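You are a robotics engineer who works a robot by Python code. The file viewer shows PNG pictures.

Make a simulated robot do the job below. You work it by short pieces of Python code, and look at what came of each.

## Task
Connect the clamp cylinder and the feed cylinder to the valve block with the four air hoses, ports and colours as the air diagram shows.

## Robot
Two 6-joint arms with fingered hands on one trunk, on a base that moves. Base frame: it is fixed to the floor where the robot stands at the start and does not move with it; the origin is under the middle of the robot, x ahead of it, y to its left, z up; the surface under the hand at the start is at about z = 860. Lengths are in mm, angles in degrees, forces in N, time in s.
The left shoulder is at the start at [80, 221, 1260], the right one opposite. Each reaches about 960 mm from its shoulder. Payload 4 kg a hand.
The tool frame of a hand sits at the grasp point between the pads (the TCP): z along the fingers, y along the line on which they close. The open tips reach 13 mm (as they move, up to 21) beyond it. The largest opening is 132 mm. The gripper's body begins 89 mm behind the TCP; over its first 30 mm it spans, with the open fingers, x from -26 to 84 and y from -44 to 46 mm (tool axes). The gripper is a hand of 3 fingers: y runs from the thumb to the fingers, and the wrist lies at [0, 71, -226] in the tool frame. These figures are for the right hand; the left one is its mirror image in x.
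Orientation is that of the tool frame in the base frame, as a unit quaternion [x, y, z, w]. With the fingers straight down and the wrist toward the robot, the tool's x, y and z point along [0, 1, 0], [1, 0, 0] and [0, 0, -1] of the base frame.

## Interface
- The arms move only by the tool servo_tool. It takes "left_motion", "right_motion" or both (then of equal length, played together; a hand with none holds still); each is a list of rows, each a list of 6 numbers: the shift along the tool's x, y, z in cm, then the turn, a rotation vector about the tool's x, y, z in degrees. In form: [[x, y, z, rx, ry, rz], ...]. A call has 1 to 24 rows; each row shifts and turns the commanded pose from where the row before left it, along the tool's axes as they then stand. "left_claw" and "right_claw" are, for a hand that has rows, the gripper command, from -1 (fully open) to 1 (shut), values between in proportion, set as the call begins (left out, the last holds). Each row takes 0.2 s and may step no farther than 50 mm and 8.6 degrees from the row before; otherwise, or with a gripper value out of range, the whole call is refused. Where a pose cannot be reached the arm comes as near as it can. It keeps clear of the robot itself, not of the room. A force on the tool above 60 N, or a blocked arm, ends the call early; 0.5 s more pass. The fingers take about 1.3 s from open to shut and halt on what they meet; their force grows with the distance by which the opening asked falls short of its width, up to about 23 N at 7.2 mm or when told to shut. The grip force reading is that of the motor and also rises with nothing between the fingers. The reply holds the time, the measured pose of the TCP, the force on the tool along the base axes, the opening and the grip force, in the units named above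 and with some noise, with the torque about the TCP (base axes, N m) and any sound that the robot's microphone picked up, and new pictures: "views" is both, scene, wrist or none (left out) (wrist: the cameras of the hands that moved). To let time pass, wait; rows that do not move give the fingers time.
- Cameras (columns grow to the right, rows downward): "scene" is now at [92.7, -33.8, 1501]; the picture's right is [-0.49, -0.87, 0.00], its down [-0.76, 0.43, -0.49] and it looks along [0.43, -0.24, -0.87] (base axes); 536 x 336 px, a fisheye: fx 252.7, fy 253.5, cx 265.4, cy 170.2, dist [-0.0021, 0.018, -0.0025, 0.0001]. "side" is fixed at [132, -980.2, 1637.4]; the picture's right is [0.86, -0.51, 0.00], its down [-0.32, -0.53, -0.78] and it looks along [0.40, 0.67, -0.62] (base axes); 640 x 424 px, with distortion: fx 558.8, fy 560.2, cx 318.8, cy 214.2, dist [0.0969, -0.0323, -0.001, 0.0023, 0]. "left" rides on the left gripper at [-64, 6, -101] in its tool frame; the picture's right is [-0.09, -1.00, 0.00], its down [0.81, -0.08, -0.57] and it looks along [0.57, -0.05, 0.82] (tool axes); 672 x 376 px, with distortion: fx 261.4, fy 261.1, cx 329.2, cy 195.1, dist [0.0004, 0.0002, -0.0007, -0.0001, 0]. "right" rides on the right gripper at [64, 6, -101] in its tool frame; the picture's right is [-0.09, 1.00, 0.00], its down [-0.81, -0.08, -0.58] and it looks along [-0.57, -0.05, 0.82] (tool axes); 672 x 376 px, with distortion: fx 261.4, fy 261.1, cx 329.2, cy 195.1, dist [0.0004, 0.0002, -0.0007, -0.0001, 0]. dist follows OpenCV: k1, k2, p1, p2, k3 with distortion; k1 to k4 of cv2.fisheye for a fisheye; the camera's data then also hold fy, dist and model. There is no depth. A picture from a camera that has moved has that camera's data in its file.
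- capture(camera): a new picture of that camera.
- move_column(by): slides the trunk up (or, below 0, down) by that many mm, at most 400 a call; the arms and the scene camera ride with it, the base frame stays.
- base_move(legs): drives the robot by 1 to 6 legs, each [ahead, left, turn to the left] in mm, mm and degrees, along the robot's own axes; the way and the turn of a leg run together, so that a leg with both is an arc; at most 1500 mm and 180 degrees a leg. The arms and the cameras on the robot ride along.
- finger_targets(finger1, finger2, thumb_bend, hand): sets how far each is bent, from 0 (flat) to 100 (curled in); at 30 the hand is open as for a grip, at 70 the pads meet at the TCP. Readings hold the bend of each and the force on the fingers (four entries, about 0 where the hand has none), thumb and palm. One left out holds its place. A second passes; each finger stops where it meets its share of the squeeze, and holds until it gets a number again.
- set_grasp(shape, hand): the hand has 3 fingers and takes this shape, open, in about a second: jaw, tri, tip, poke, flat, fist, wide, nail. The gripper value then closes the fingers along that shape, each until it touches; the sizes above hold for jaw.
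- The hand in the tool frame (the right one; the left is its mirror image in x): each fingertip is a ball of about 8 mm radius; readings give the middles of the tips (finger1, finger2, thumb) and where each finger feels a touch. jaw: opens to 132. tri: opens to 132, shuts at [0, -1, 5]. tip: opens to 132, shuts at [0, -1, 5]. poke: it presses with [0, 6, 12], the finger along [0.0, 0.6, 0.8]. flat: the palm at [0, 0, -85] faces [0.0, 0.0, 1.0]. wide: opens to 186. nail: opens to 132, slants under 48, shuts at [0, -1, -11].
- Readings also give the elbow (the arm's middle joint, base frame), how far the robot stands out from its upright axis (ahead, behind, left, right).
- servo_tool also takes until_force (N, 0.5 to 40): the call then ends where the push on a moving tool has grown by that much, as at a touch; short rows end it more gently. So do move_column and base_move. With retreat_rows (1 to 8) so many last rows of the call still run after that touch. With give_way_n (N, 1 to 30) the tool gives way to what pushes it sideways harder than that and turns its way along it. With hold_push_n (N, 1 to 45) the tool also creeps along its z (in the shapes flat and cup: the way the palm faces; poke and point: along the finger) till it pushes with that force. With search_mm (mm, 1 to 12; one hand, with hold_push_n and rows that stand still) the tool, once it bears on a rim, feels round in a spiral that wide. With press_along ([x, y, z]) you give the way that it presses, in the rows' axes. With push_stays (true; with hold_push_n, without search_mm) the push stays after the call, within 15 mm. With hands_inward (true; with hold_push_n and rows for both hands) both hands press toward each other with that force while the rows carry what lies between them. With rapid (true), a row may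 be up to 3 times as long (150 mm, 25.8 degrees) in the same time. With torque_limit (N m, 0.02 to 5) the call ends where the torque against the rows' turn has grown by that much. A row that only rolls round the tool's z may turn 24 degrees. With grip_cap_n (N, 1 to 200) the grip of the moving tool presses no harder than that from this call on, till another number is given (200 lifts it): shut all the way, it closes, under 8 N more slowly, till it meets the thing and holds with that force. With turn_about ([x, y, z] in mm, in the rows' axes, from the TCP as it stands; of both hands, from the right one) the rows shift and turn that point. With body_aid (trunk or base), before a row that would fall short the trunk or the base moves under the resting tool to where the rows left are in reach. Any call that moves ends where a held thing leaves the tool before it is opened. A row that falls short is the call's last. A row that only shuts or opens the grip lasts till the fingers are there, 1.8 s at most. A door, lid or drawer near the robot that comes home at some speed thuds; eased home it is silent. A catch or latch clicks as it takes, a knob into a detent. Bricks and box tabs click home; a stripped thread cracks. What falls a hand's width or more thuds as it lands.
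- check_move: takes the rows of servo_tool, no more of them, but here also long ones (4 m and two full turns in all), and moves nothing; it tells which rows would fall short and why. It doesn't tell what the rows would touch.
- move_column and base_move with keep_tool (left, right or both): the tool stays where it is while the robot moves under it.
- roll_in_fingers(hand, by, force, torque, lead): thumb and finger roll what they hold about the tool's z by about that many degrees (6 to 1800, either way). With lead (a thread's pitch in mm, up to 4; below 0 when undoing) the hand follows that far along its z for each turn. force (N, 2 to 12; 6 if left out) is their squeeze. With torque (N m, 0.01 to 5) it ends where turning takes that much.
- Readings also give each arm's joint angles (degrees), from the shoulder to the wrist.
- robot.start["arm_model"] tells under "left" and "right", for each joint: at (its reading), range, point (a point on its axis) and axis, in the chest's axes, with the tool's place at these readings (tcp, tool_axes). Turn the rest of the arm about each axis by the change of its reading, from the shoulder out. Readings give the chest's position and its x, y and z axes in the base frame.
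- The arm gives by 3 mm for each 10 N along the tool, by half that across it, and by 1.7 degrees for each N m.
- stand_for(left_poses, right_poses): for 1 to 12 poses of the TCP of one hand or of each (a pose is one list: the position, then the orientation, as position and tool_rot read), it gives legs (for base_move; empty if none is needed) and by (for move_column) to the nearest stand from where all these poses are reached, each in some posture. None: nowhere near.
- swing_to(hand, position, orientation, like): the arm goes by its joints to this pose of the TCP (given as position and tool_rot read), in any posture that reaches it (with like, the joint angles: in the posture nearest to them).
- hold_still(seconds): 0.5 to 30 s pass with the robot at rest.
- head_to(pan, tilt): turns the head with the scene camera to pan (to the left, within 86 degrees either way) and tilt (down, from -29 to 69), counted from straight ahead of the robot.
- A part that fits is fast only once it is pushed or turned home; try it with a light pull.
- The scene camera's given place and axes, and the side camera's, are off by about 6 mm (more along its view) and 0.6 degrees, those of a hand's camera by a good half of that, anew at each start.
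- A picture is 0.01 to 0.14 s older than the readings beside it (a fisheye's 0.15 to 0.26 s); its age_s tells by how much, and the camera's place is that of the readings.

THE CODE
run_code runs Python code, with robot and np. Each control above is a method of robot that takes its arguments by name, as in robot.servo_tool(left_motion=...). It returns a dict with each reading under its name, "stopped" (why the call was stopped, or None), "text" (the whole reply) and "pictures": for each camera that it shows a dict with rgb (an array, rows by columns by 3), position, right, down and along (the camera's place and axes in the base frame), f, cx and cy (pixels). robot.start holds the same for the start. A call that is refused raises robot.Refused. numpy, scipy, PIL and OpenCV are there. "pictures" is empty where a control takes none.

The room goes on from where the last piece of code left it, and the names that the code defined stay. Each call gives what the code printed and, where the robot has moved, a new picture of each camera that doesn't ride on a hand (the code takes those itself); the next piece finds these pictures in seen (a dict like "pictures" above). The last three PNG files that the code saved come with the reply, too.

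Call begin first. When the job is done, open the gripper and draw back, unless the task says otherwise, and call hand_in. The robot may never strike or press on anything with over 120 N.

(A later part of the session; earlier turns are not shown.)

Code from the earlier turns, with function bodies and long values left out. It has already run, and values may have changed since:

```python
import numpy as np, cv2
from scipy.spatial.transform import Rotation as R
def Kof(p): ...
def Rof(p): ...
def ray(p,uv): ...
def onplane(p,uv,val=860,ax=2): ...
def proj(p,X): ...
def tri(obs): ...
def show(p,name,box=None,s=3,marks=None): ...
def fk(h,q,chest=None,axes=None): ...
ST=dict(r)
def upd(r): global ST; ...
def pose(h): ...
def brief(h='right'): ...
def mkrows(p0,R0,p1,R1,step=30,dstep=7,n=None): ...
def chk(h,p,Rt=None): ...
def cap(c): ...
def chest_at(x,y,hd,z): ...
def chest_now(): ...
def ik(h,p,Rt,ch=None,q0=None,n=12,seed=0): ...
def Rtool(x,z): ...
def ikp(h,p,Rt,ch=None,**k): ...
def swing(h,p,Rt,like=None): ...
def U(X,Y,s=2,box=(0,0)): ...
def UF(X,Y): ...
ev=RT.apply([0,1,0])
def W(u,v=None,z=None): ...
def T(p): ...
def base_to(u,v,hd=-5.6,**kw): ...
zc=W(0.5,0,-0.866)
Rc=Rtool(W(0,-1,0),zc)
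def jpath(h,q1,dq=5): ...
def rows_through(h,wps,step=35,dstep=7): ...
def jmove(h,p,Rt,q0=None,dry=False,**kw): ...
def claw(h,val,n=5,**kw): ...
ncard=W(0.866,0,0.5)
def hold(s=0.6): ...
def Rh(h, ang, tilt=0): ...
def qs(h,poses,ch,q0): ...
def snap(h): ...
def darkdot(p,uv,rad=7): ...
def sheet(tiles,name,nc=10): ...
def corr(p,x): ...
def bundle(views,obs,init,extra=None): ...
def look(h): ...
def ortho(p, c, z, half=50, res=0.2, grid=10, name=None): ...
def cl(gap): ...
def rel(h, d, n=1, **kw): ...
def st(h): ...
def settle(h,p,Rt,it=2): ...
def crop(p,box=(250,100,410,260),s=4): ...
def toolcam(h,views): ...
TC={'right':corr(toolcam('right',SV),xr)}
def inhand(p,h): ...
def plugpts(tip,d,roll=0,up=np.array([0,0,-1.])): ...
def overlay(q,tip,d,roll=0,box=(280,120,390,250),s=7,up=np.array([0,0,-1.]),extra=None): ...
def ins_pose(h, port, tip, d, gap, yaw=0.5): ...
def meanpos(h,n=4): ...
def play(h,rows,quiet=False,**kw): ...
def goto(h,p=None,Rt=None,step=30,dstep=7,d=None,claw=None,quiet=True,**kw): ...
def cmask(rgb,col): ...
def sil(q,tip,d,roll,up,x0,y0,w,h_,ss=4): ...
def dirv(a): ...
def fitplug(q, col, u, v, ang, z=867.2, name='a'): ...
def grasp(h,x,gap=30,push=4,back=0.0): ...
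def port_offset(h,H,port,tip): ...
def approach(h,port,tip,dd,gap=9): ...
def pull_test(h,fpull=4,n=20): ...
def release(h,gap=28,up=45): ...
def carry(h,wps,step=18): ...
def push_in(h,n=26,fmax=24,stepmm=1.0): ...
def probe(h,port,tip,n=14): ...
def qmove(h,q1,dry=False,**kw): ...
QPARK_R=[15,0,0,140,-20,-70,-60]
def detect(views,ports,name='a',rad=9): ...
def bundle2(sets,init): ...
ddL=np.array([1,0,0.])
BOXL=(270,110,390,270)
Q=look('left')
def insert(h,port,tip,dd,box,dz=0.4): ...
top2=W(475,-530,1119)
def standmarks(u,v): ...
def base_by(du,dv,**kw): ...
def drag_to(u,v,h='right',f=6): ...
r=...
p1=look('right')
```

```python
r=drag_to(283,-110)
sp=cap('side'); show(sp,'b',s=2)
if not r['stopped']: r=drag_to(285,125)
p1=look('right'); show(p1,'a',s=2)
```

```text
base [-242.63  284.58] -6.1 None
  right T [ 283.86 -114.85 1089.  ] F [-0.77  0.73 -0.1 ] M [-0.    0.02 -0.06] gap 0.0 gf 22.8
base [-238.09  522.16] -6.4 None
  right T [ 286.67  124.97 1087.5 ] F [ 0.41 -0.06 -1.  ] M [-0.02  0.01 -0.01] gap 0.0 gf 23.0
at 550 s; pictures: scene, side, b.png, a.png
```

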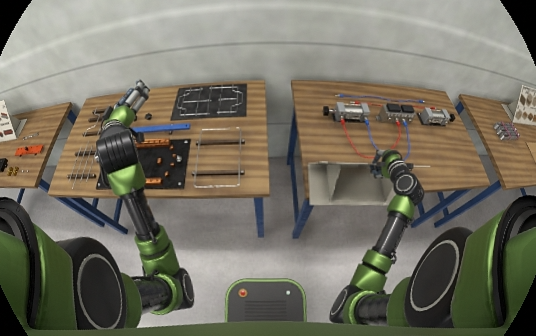

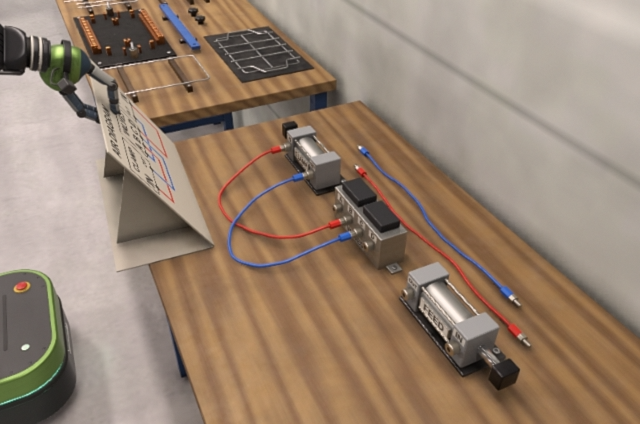

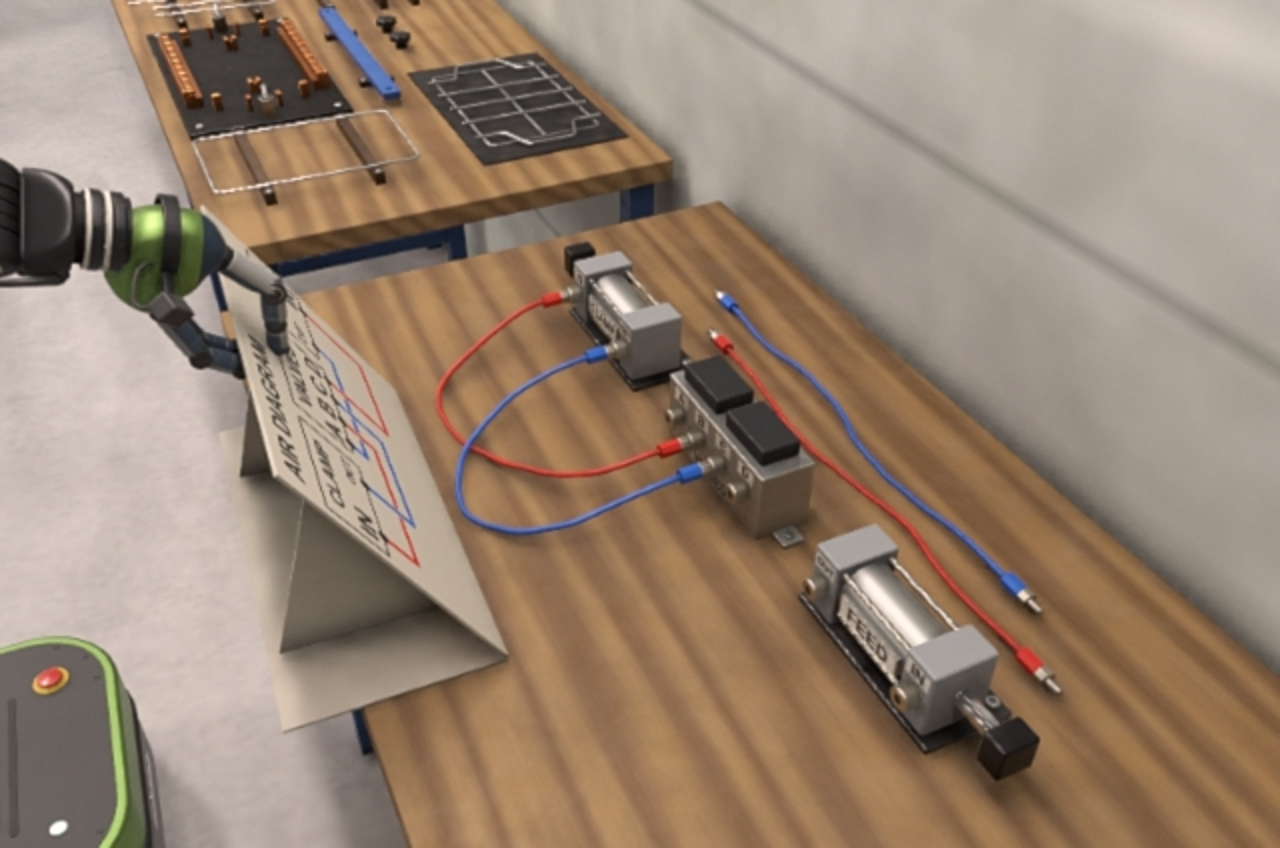

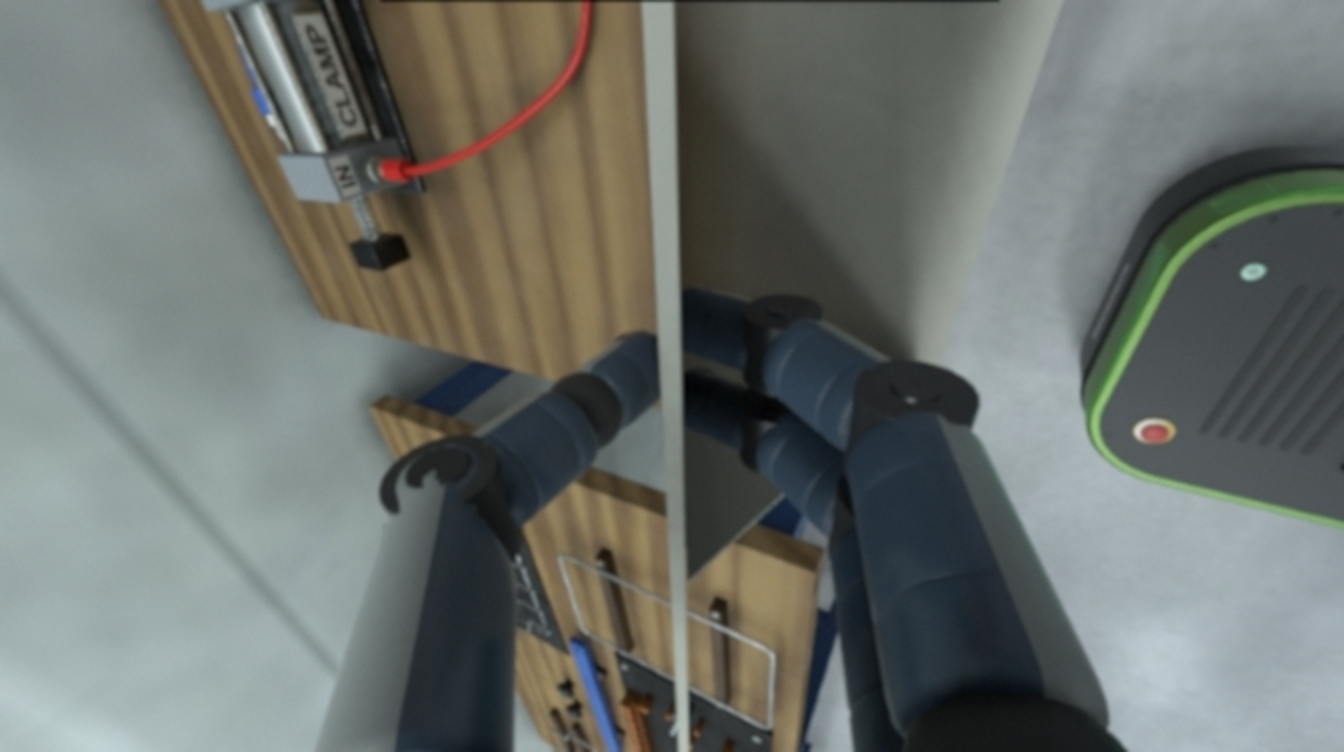

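```python
sp=cap('side'); print('frontR',T(onplane(sp,(213.5,247))),'backR',T(onplane(sp,(116,271))))
p0,R0=pose('right')
goto('right',p0+W(30,0,0),R.from_euler('z',3,degrees=True)*R0,step=4,until_force=5); hold(); st('right')
sp=cap('side'); show(sp,'a',box=(60,40,380,320),s=3)
```

```text
frontR [398.71 -84.03 860.  ] backR [206.48 -70.59 860.  ]
  right T [ 314.93  123.72 1088.2 ] F [-2.19 -0.21  2.  ] M [-0.02  0.05 -0.06] gap 0.0 gf 22.5
at 553 s; pictures: scene, side, a.png
```

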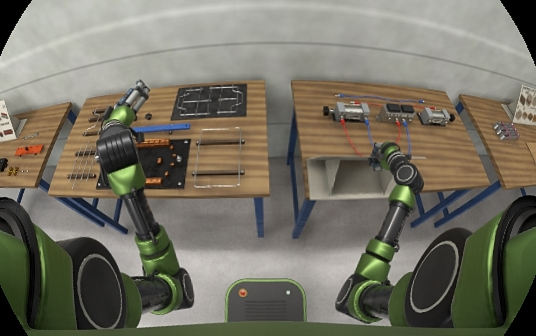

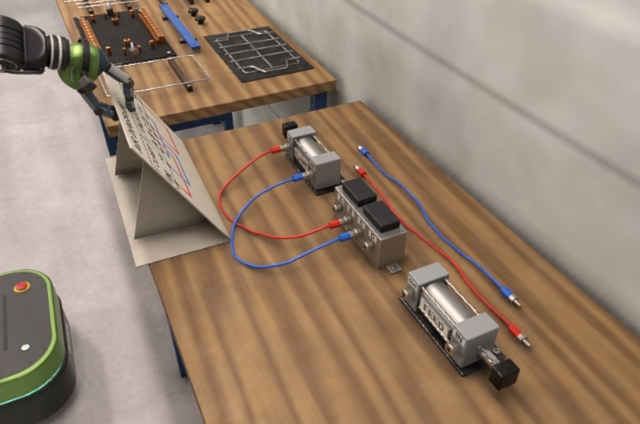

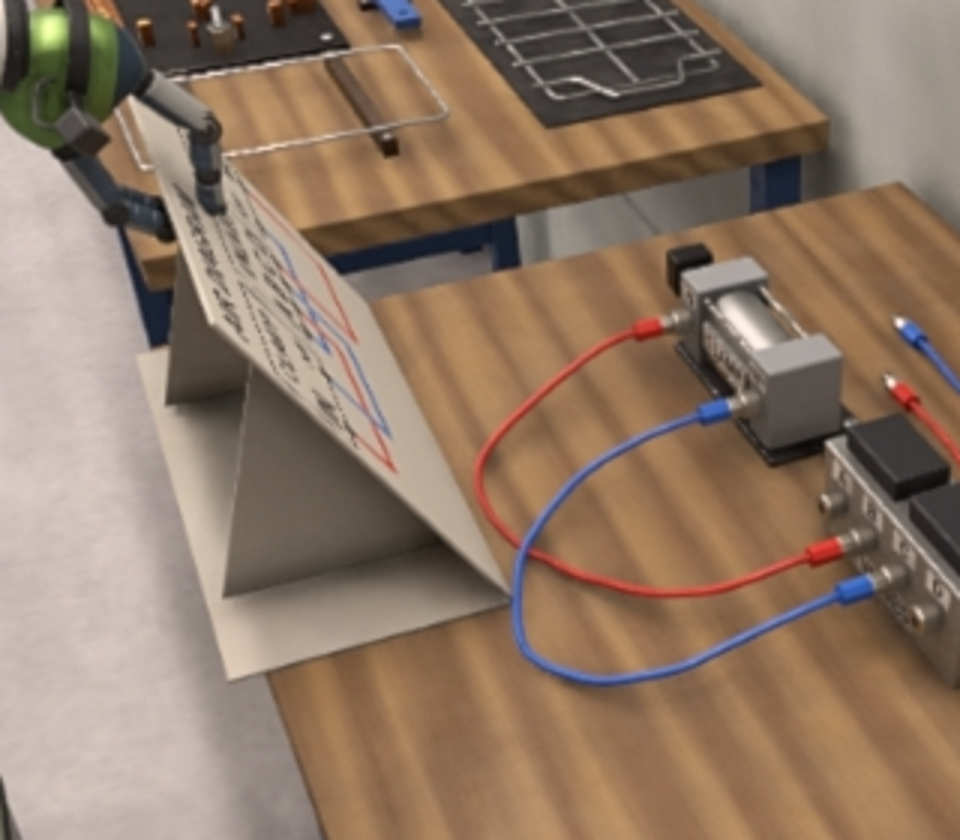

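```python
rel('right',[-2,0,0]); hold(); st('right')
standgrip2=pose('right')
claw('right',0.2,5)
zc2=pose('right')[1].apply([0,0,1])
goto('right',d=-120*zc2,step=15); st('right')
sp=cap('side'); show(sp,'a',box=(60,40,380,320),s=3)
pa=qmove('right',QPARK_R,dry=True)
# column position from an earlier left-hand picture
for z in (250,300,350): print(z,T(onplane(Q,U(560,217),z)),T(onplane(Q,U(415,135),z)),T(onplane(Q,U(390,80),z)))
```

```text
right T [ 315.55  123.58 1088.4 ] F [1.83 0.78 2.  ] M [ 0.01  0.02 -0.07] gap 0.0 gf 23.1
  right T [ 253.2   121.99 1192.1 ] F [0.69 0.17 0.1 ] M [0.02 0.01 0.02] gap 52.4 gf 0.0
tcp range [ 252.31   25.7  1192.03] [ 339.74  164.86 1415.25] end [ 338.13  164.86 1395.83] elbow [-127.12  288.54 1200.23] wrist [ 112.13  220.05 1437.78] z axis [ 1.    0.04 -0.06]
250 [ 165.94 -502.04  250.  ] [ -15.15 -397.44  250.  ] [ -30.37 -335.13  250.  ]
300 [ 174.78 -486.38  300.  ] [   5.6  -388.66  300.  ] [  -8.61 -330.46  300.  ]
350 [ 183.61 -470.72  350.  ] [  26.35 -379.89  350.  ] [  13.14 -325.78  350.  ]
at 559 s; pictures: scene, side, a.png
```

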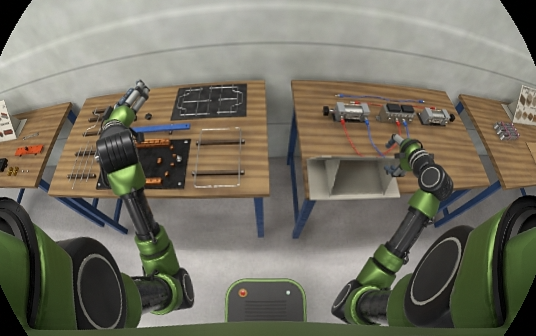

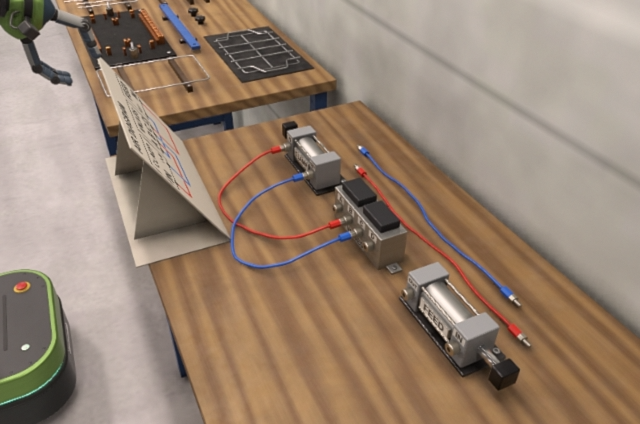

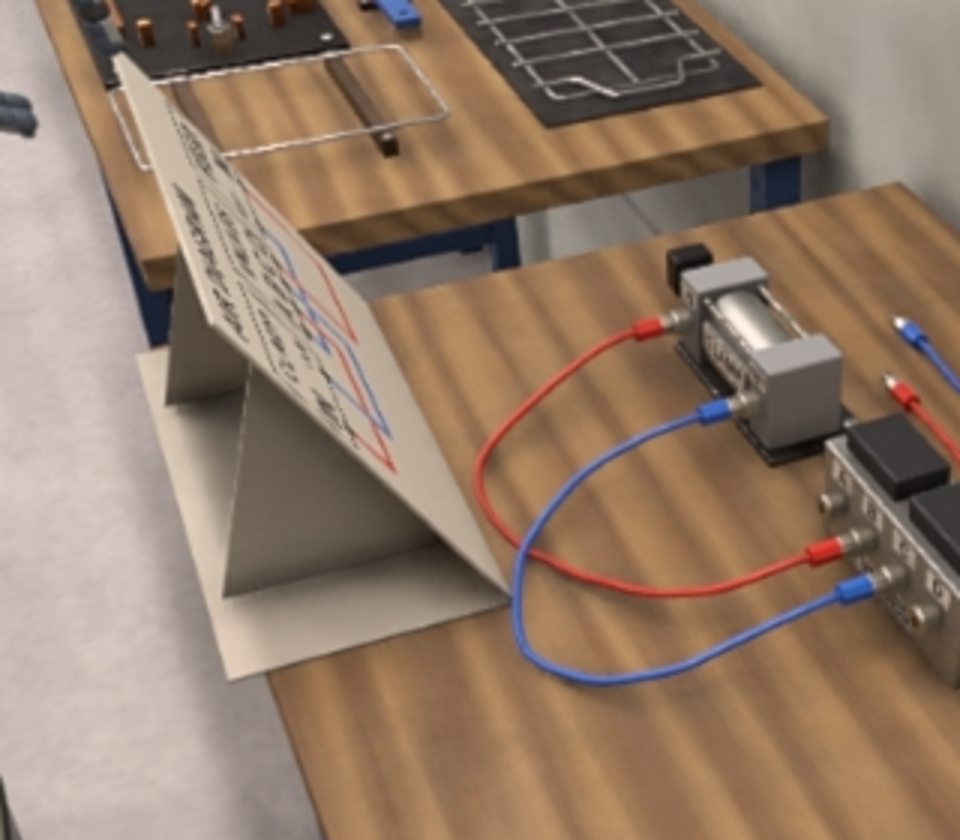

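```python
qmove('right',QPARK_R)
upd(robot.set_grasp(shape='tip',hand='right')); claw('right',cl(30),4)
base_to(-230,-370)
base_to(0,-370)
for bu,z in [(200,1480),(220,1500),(220,1470)]:
    x_,y_,_=W(bu,-370,0); ch=chest_at(x_,y_,-5.6,z)
    print(bu,z,qs('left',[(W(807,-534,872),Rh('left',-90)),(W(855,-456,872),Rh('left',-90)),(W(807,-534,1100),Rh('left',-90)),(W(855,-456,1100),Rh('left',-90))],ch,[-35,40,0,40,-30,-50,-130]))
x_,y_,_=W(220,-370,0); ch=chest_at(x_,y_,-5.6,1578)
for z in (1100,1200,1300,1400,1480): print(z,qs('left',[(W(830,-420,z),Rh('left',-90)),(W(830,-420,z),Rh('left',-70)),(W(830,-420,z),R.from_rotvec(np.radians(-25)*ev)*Rh('left',-80))],ch,[-35,40,0,80,-30,-80,-150]))
```

```text
tcp range [ 252.31   25.7  1192.03] [ 339.74  164.86 1415.25] end [ 338.13  164.86 1395.83] elbow [-127.12  288.54 1200.23] wrist [ 112.13  220.05 1437.78] z axis [ 1.    0.04 -0.06]
t 568.0 right pos [ 354.8  129.7 1395.7] q [ 15.3  -0.1   0.  140.  -19.7 -69.6 -60.1] F [-0.3 -0.3 -0.5] M [0.0, 0.0, 0.03] gap 52.4 gf 0.0 stop None
base [-241.58 -375.77] -6.7 None
base [   4.05 -368.16] -6.7 None
200 1480 ['33/-47/-122', '37/-44/-133', '74/-82/-143', '76/-80/-151']
220 1500 ['34/-46/-119', '39/-44/-131', '77/-82/-142', '79/-80/-150']
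220 1470 ['45/-53/-125', '49/-50/-136', '79/-86/-144', '81/-84/-151']
1100 ['82/-73/-149', '78/-80/-129', '91/-59/-123']
1200 ['91/-86/-154', '87/-93/-136', '102/-70/-135']
1300 ['96/-98/-158', '92/-103/-143', '109/-81/-145']
1400 ['96/-108/-162', '92/-112/-149', '111/-91/-153']
1480 ['93/-114/-164', 'none', '110/-98/-159']
at 580 s; pictures: scene, side
```

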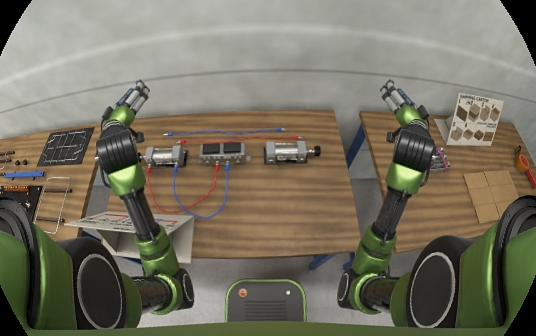

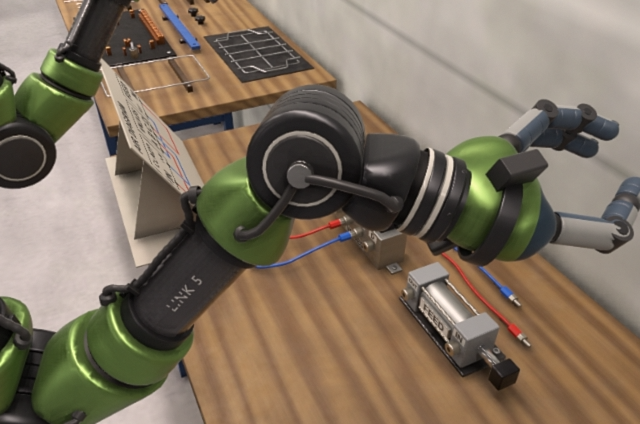

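```python
claw('left',cl(30),3)
pa=jmove('left',W(595,-490,1130),Rh('left',-90),q0=[-35,20,0,80,-30,-80,-140],dry=True)
print('elbow path',np.array([T(a[2][3]) for a in pa[::3]]))
jmove('left',W(595,-490,1130),Rh('left',-90),q0=[-35,20,0,80,-30,-80,-140])
base_to(215,-368); st('left'); print(T(ST['left_elbow']),T(ST['right_elbow']),T(ST['right_position']))
Q=look('left'); show(Q,'a',s=2)
```

```text
target q [ -36.98   29.63    0.     81.29  -23.88  -78.56 -143.94] tcp range [ 595. -490. 1130.] [ 677.18  -62.91 1379.89]
elbow path [[ 138.08 -140.74 1202.22]
 [ 172.93 -147.59 1208.22]
 [ 205.25 -165.16 1217.33]
 [ 232.33 -192.49 1229.45]
 [ 251.74 -227.99 1244.5 ]
 [ 261.56 -269.49 1262.35]]
target q [ -36.98   29.63    0.     81.29  -23.88  -78.56 -143.94] tcp range [ 595. -490. 1130.] [ 677.18  -62.91 1379.89]
t 588.9 left pos [ 542.6 -546.4 1131.7] q [ -37.1   29.3    0.    82.4  -24.   -79.1 -144.2] F [-0.3 -0.7  0. ] M [0.0, 0.0, 0.04] gap 31.2 gf 0.1 stop None
base [ 215.42 -367.83] -6.6 None
  left T [ 808.02 -488.48 1129.9 ] F [0.53 0.76 0.7 ] M [-0.    0.04 -0.02] gap 31.2 gf 0.1
[ 471.63 -281.62 1266.4 ] [ 326.42 -597.1  1200.8 ] [ 798.21 -725.57 1394.1 ]
at 592 s; pictures: scene, side, a.png
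```

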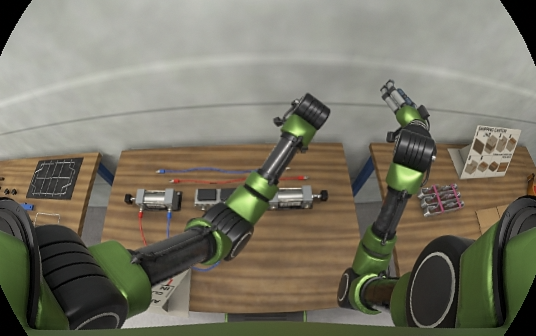

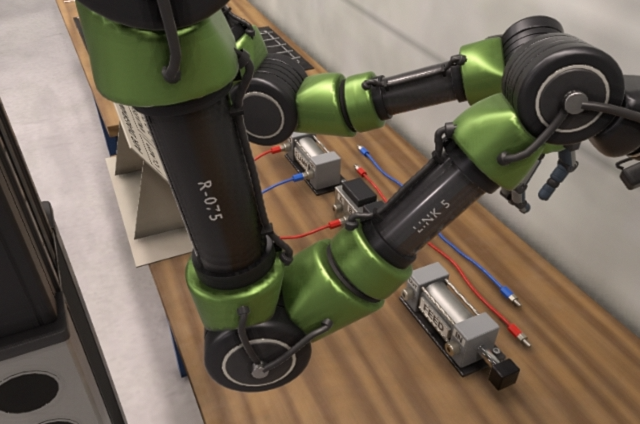

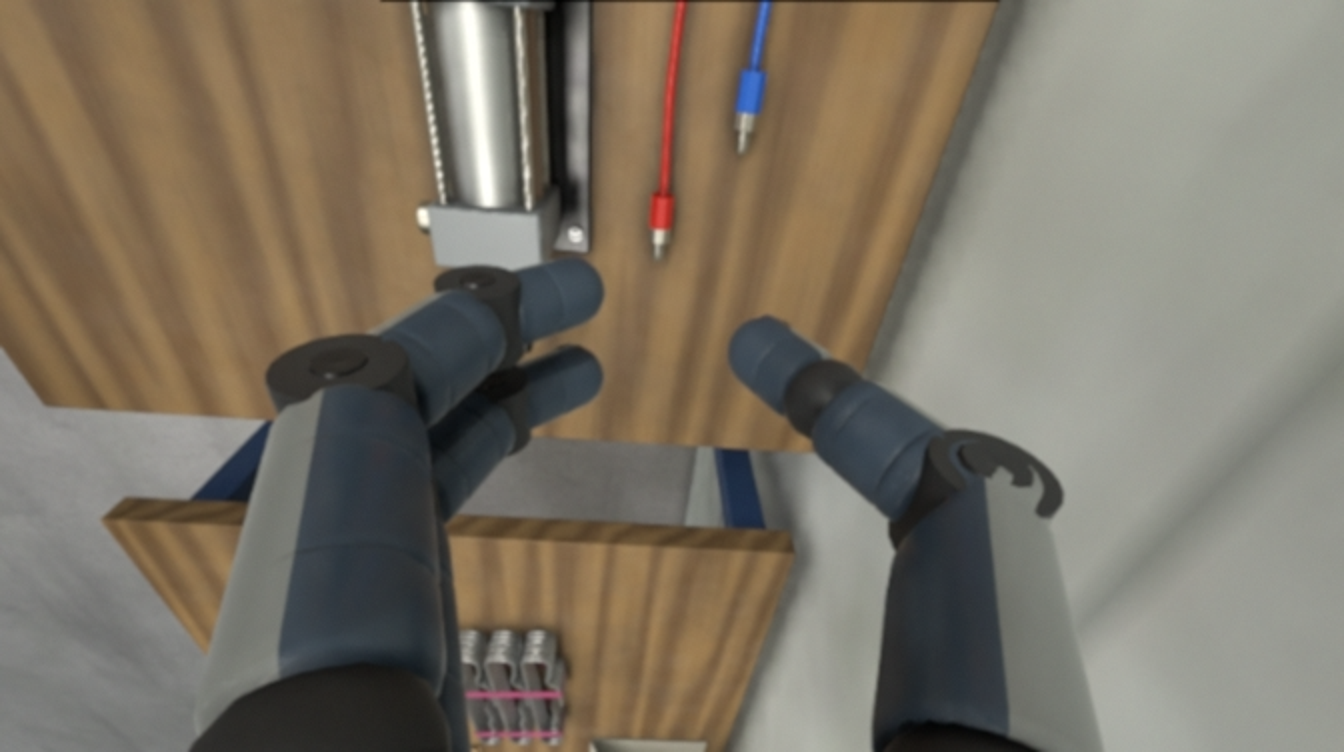

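```python
print('cap back top',T(onplane(Q,U(543,205),936)),'plate',T(onplane(Q,U(590,250),865)))
upd(robot.move_column(by=-85))
goto('left',W(810,-528,960),Rh('left',-90),step=20); Q1=look('left')
print(tri([(Q,U(543,205)),(Q1,proj(Q1,W(733,-527,936)))]))
show(Q1,'b',s=2,marks=proj(Q1,[W(733,-527,936),W(733,-556,936)]))
x=fitplug(Q1,'red',808,-533,-90)
```

```text
cap back top [ 743.4 -515.2  936. ] plate [ 763.12 -565.66  865.  ]
(array([ 697.75, -578.46,  969.93]), [2.7762874077308846, 2.776287407731111])
plug grip point [ 811.64 -533.96  -90.35] cost -629
at 596 s; pictures: scene, side, b.png, a.png
```

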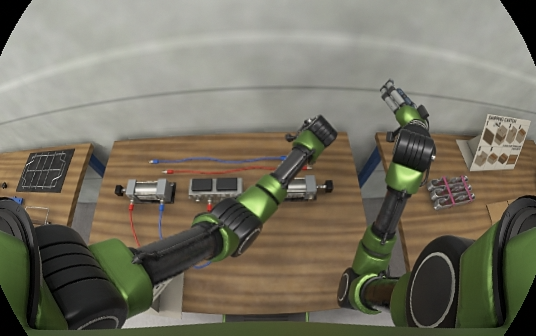

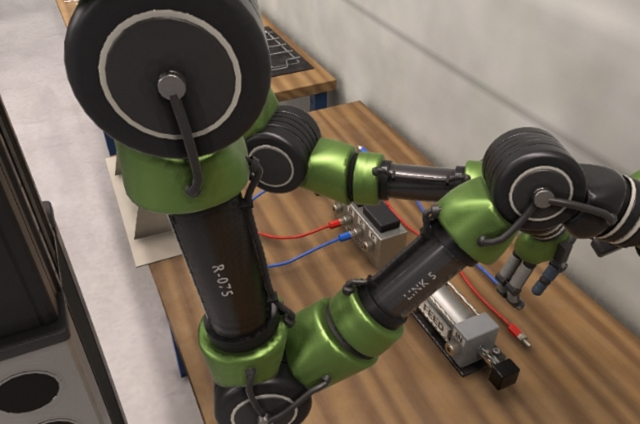

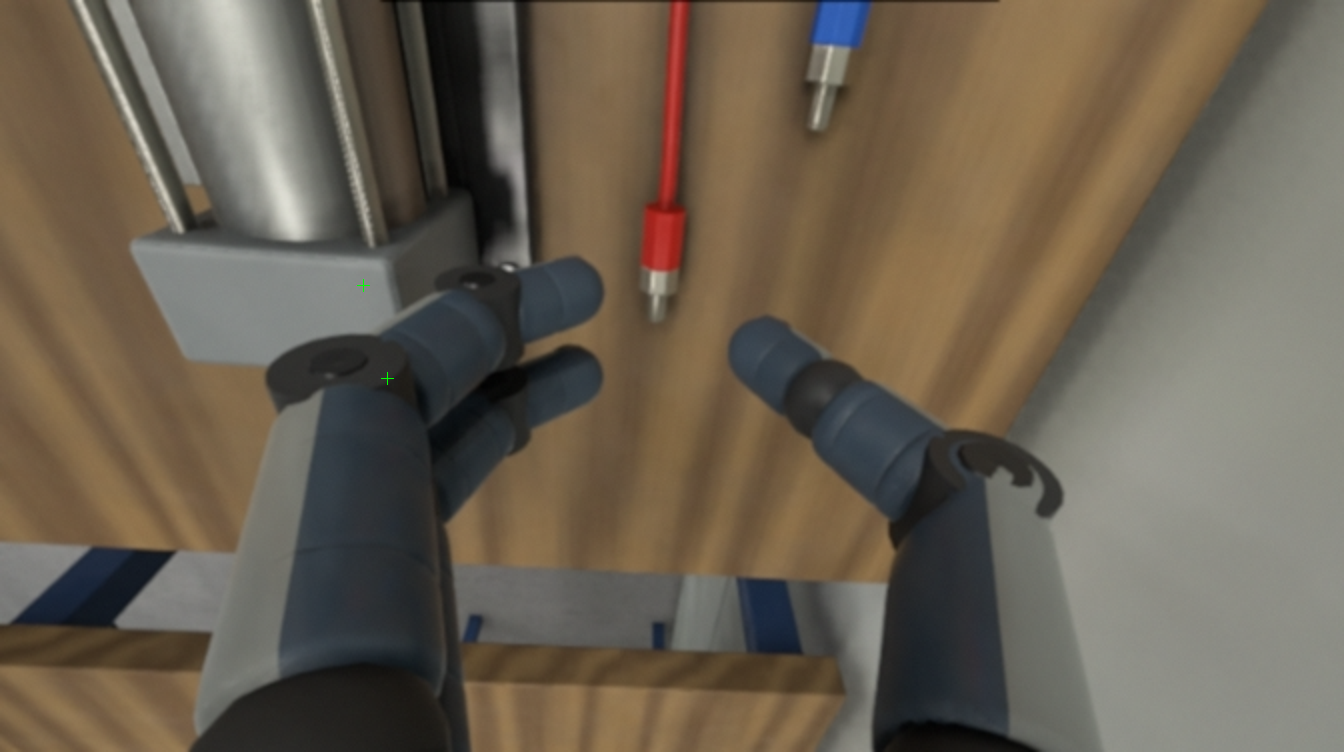

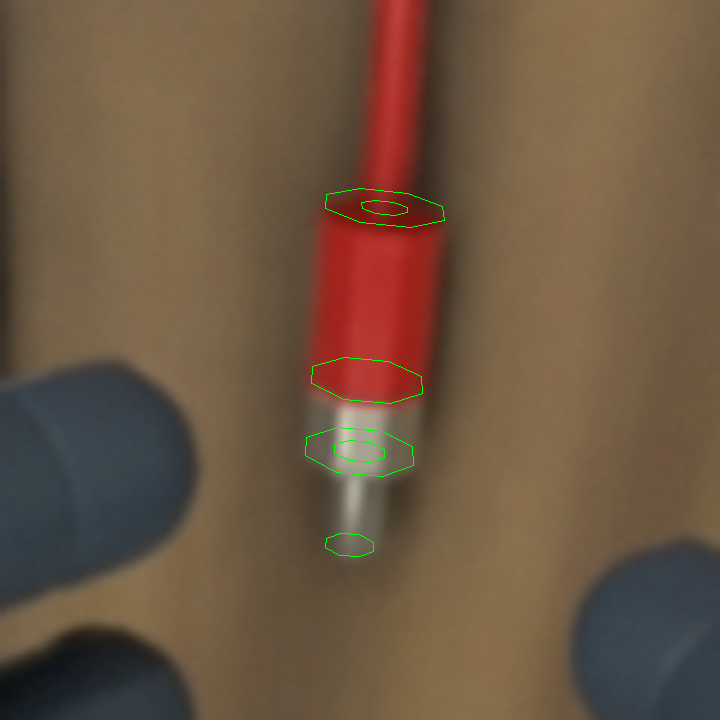

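```python
X,e=tri([(Q,U(543,205)),(Q1,U(388,258))]); print('cap',T(X),e)
print('knuckle',onplane(TC['left'],U(267,378),-22,0),onplane(TC['left'],U(1062,495),-11,0))
claw('left',cl(25),4)
goto('left',W(x[0]+2,x[1],905),Rh('left',-90),step=8,until_force=3); st('left')
Q=look('left'); show(Q,'b',s=2); x=fitplug(Q,'red',*x)
```

```text
cap [ 745.89 -513.1   947.05] [1.2568706569718575, 1.256870656971976]
knuckle [-22.    52.8  -48.21] [-11.   -58.25 -48.83]
  left T [ 812.81 -536.24  904.7 ] F [0.26 0.43 0.2 ] M [ 0.01 -0.01  0.  ] gap 23.5 gf 0.0
plug grip point [ 812.73 -533.94  -89.27] cost -1123
at 600 s; pictures: scene, side, b.png, a.png
```

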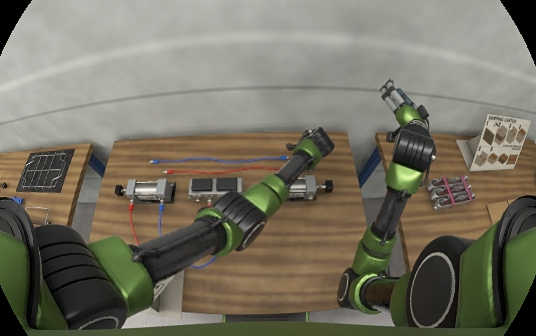

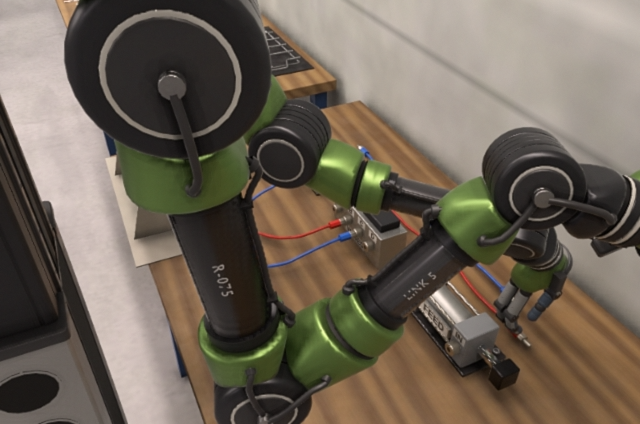

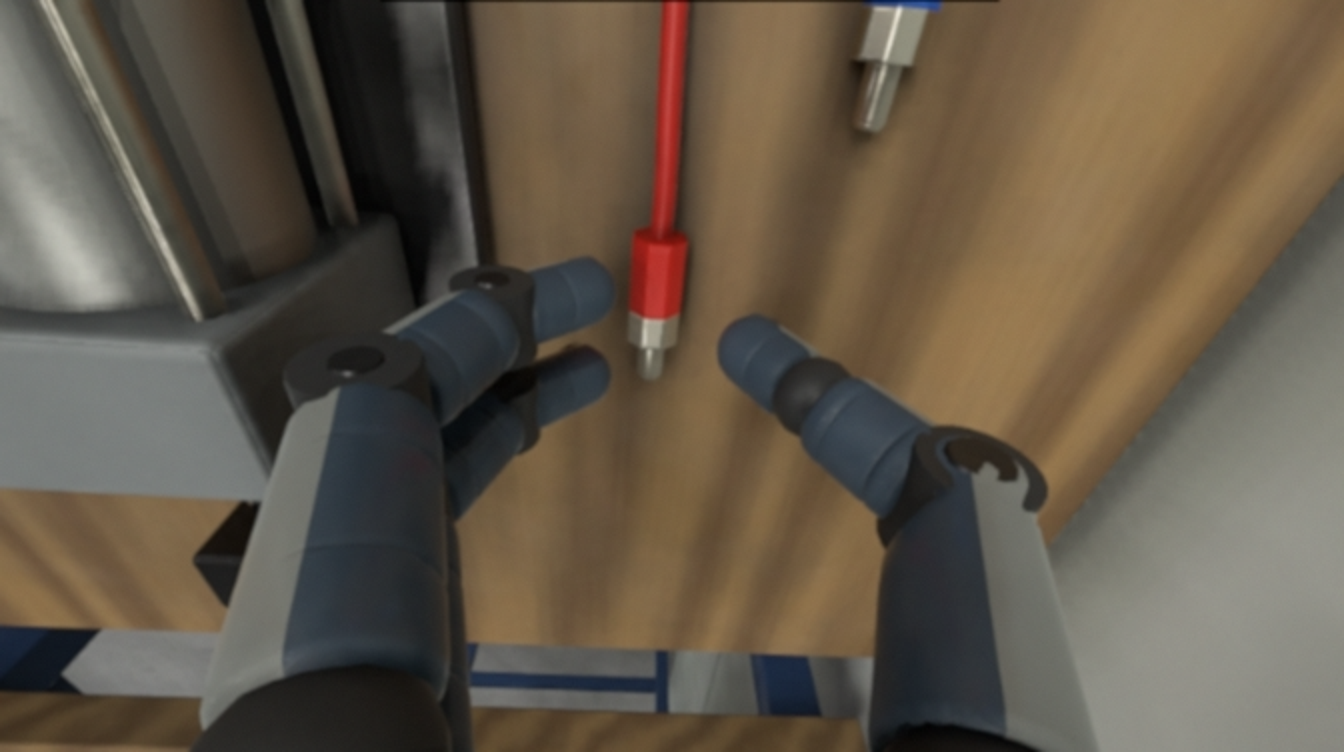

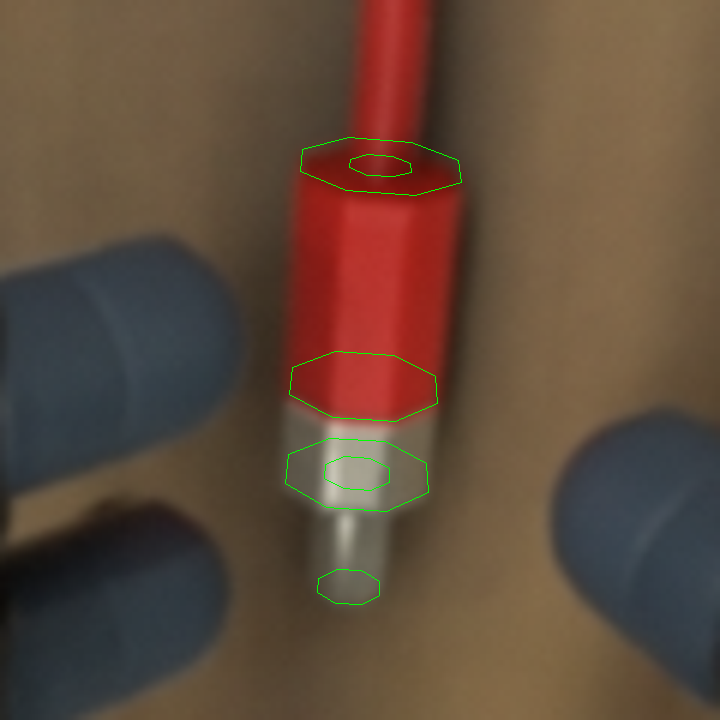

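```python
G1,G2=grasp('left',x,gap=25,back=-0.8)
tipL=np.array([31.6,0,6.6])
sheet([overlay(inhand(g,'left'),tipL,ddL,0,box=BOXL,s=6) for g in (G1,G2)],'a',2)
```

```text
left T [ 814.08 -534.91  875.3 ] F [0.02 0.81 4.1 ] M [0.02 0.09 0.02] gap 24.5 gf 0.0
  left T [ 813.17 -533.8   874.  ] F [-0.59 -0.16  2.5 ] M [-0.02  0.04  0.02] gap 18.2 gf 3.7
  left T [ 812.54 -535.57  873.2 ] F [-0.8   1.03  4.3 ] M [0.04 0.06 0.01] gap 16.8 gf 23.0
[[-11.9, 13.4, 5.3], [12.3, 13.9, 4.1], [-0.3, -11.6, 0.2]] [12.6, 10.8, 0.0, 0.0, 18.8, 0.0]
  left T [ 813.13 -534.4   902.5 ] F [-0.24  1.38  0.4 ] M [ 0.02 -0.01  0.01] gap 15.2 gf 23.4
[[-12.7, 13.9, 5.1], [12.3, 13.9, 4.1], [-0.1, -11.7, 2.0]] [9.9, 9.2, 0.0, 0.1, 19.0, 0.0]
at 610 s; pictures: scene, side, a.png
```

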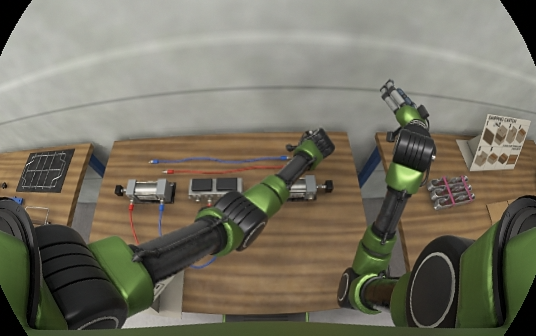

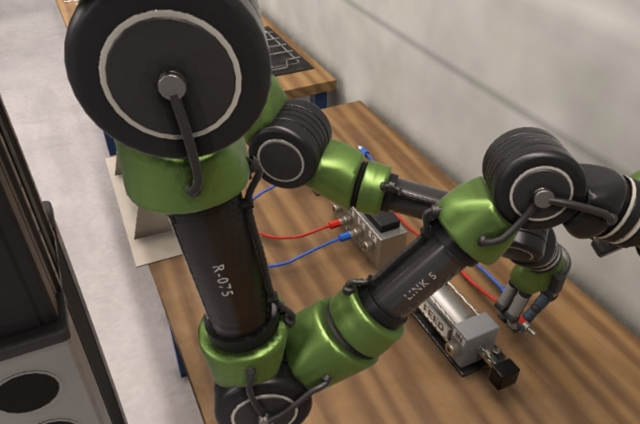

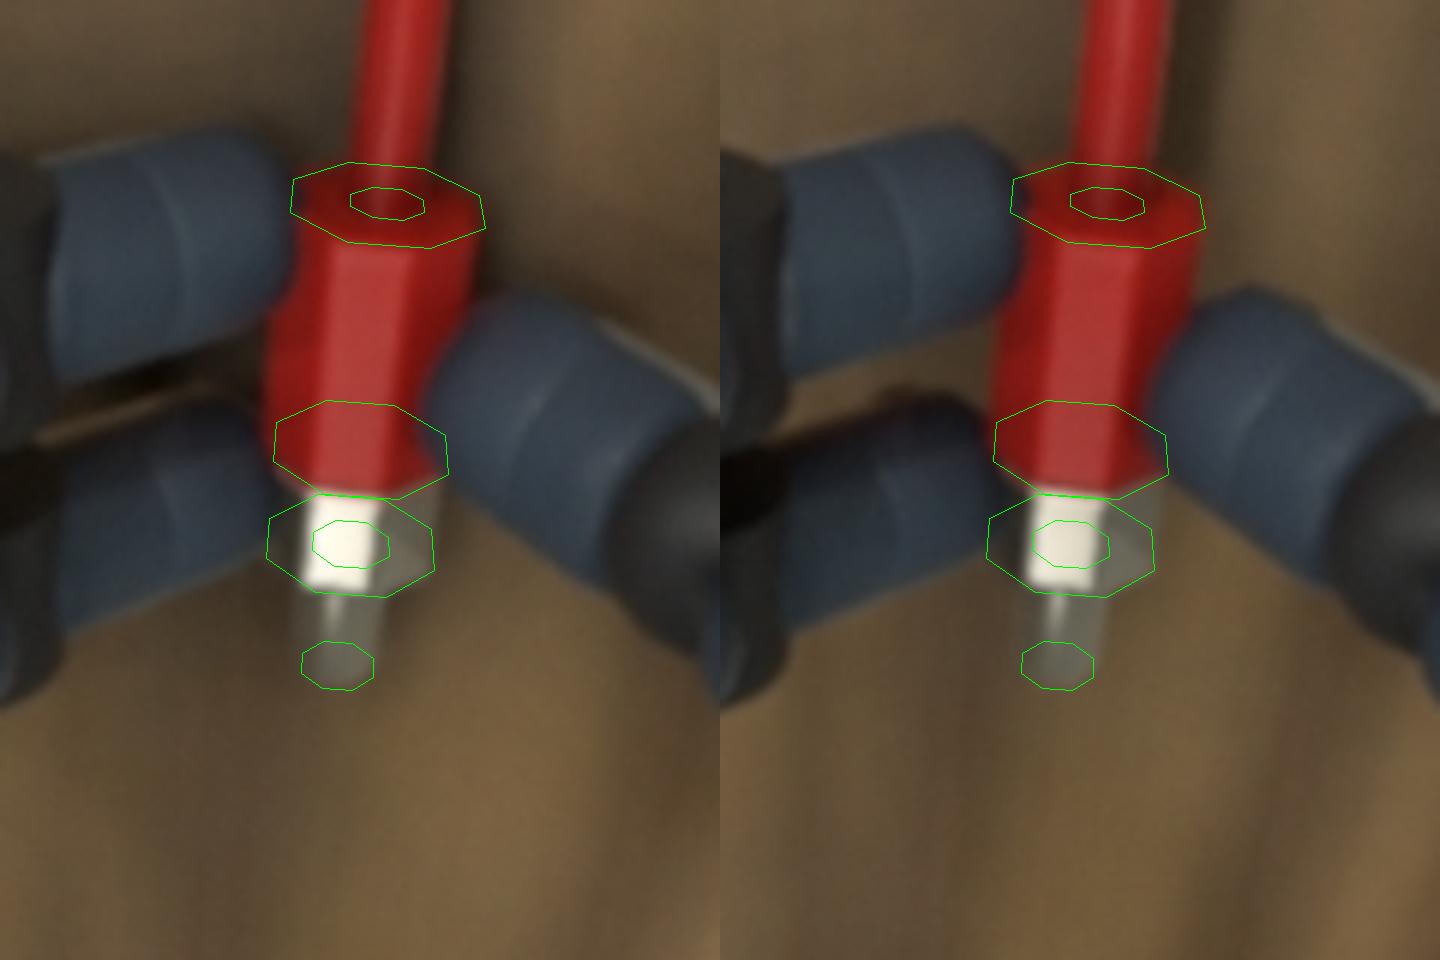

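```python
carry('left',[(815,-525,1000,-90),(817,-490,1120,-88)],step=20)
upd(robot.move_column(by=85)); st('left'); print(ST['chest position'])
for yaw in (-80,-60,-40):
  for tl in (20,35,50):
    print(yaw,tl,qs('left',[(W(820,-440,1330),Rh('left',yaw,tl)),(W(830,-410,1470),Rh('left',yaw,tl))],chest_now(),ST['left_joint angles']))
```

```text
left T [ 817.95 -488.31 1202.9 ] F [ 0.05 -0.5  -1.  ] M [-0.01 -0.01 -0.01] gap 15.9 gf 22.6
[181.6, -390.5, 1576.1]
-80 20 ['106/-99/-141', '104/-113/-145']
-80 35 ['111/-90/-133', '111/-107/-134']
-80 50 ['114/-78/-128', '116/-97/-125']
-60 20 ['105/-103/-126', 'none']
-60 35 ['114/-94/-118', '115/-110/-125']
-60 50 ['120/-80/-110', '122/-100/-115']
-40 20 ['102/-110/-112', 'none']
-40 35 ['112/-101/-103', '113/-114/-117']
-40 50 ['120/-87/-92', '123/-104/-106']
at 615 s; pictures: scene, side
```

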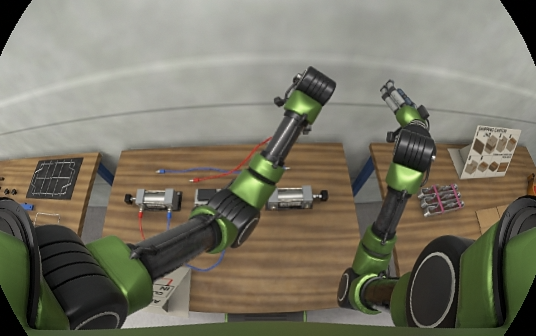

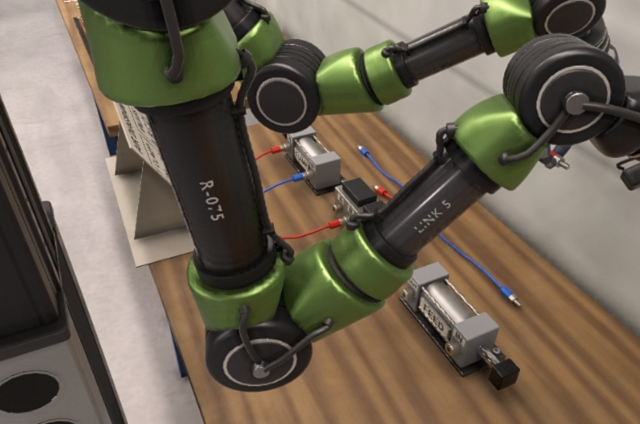

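```python
def carry(h,wps,step=18,dstep=5,**kw):
    P=[(W(*w[:3]),Rh(h,*w[3:])) for w in wps]
    q=np.array(ST[h+'_joint angles'])
    for (p,Rt),w in zip(P,wps):
        s=ik(h,p,Rt,q0=q); assert s,('no ik',w); q=s[0]
    return play(h,rows_through(h,P,step=step,dstep=dstep),quiet=True,**kw)
carry('left',[(820,-440,1300,-82,35),(822,-400,1400,-80,50)],step=10,dstep=3)
r=upd(robot.head_to(pan=0,tilt=50)); show(r['pictures']['scene'],'b',box=(130,40,430,290),s=4)
carry('left',[(822,-395,1520,-80,55)],step=8,dstep=3); hold(2); st('left')
Q=look('left'); show(Q,'a',s=2); show(cap('scene'),'c',box=(130,40,430,290),s=4)
```

```text
left T [ 821.75 -393.79 1521.  ] F [-0.31 -0.93 -0.4 ] M [ 0.    0.   -0.02] gap 15.0 gf 23.3
at 629 s; pictures: scene, side, b.png, a.png, c.png
```

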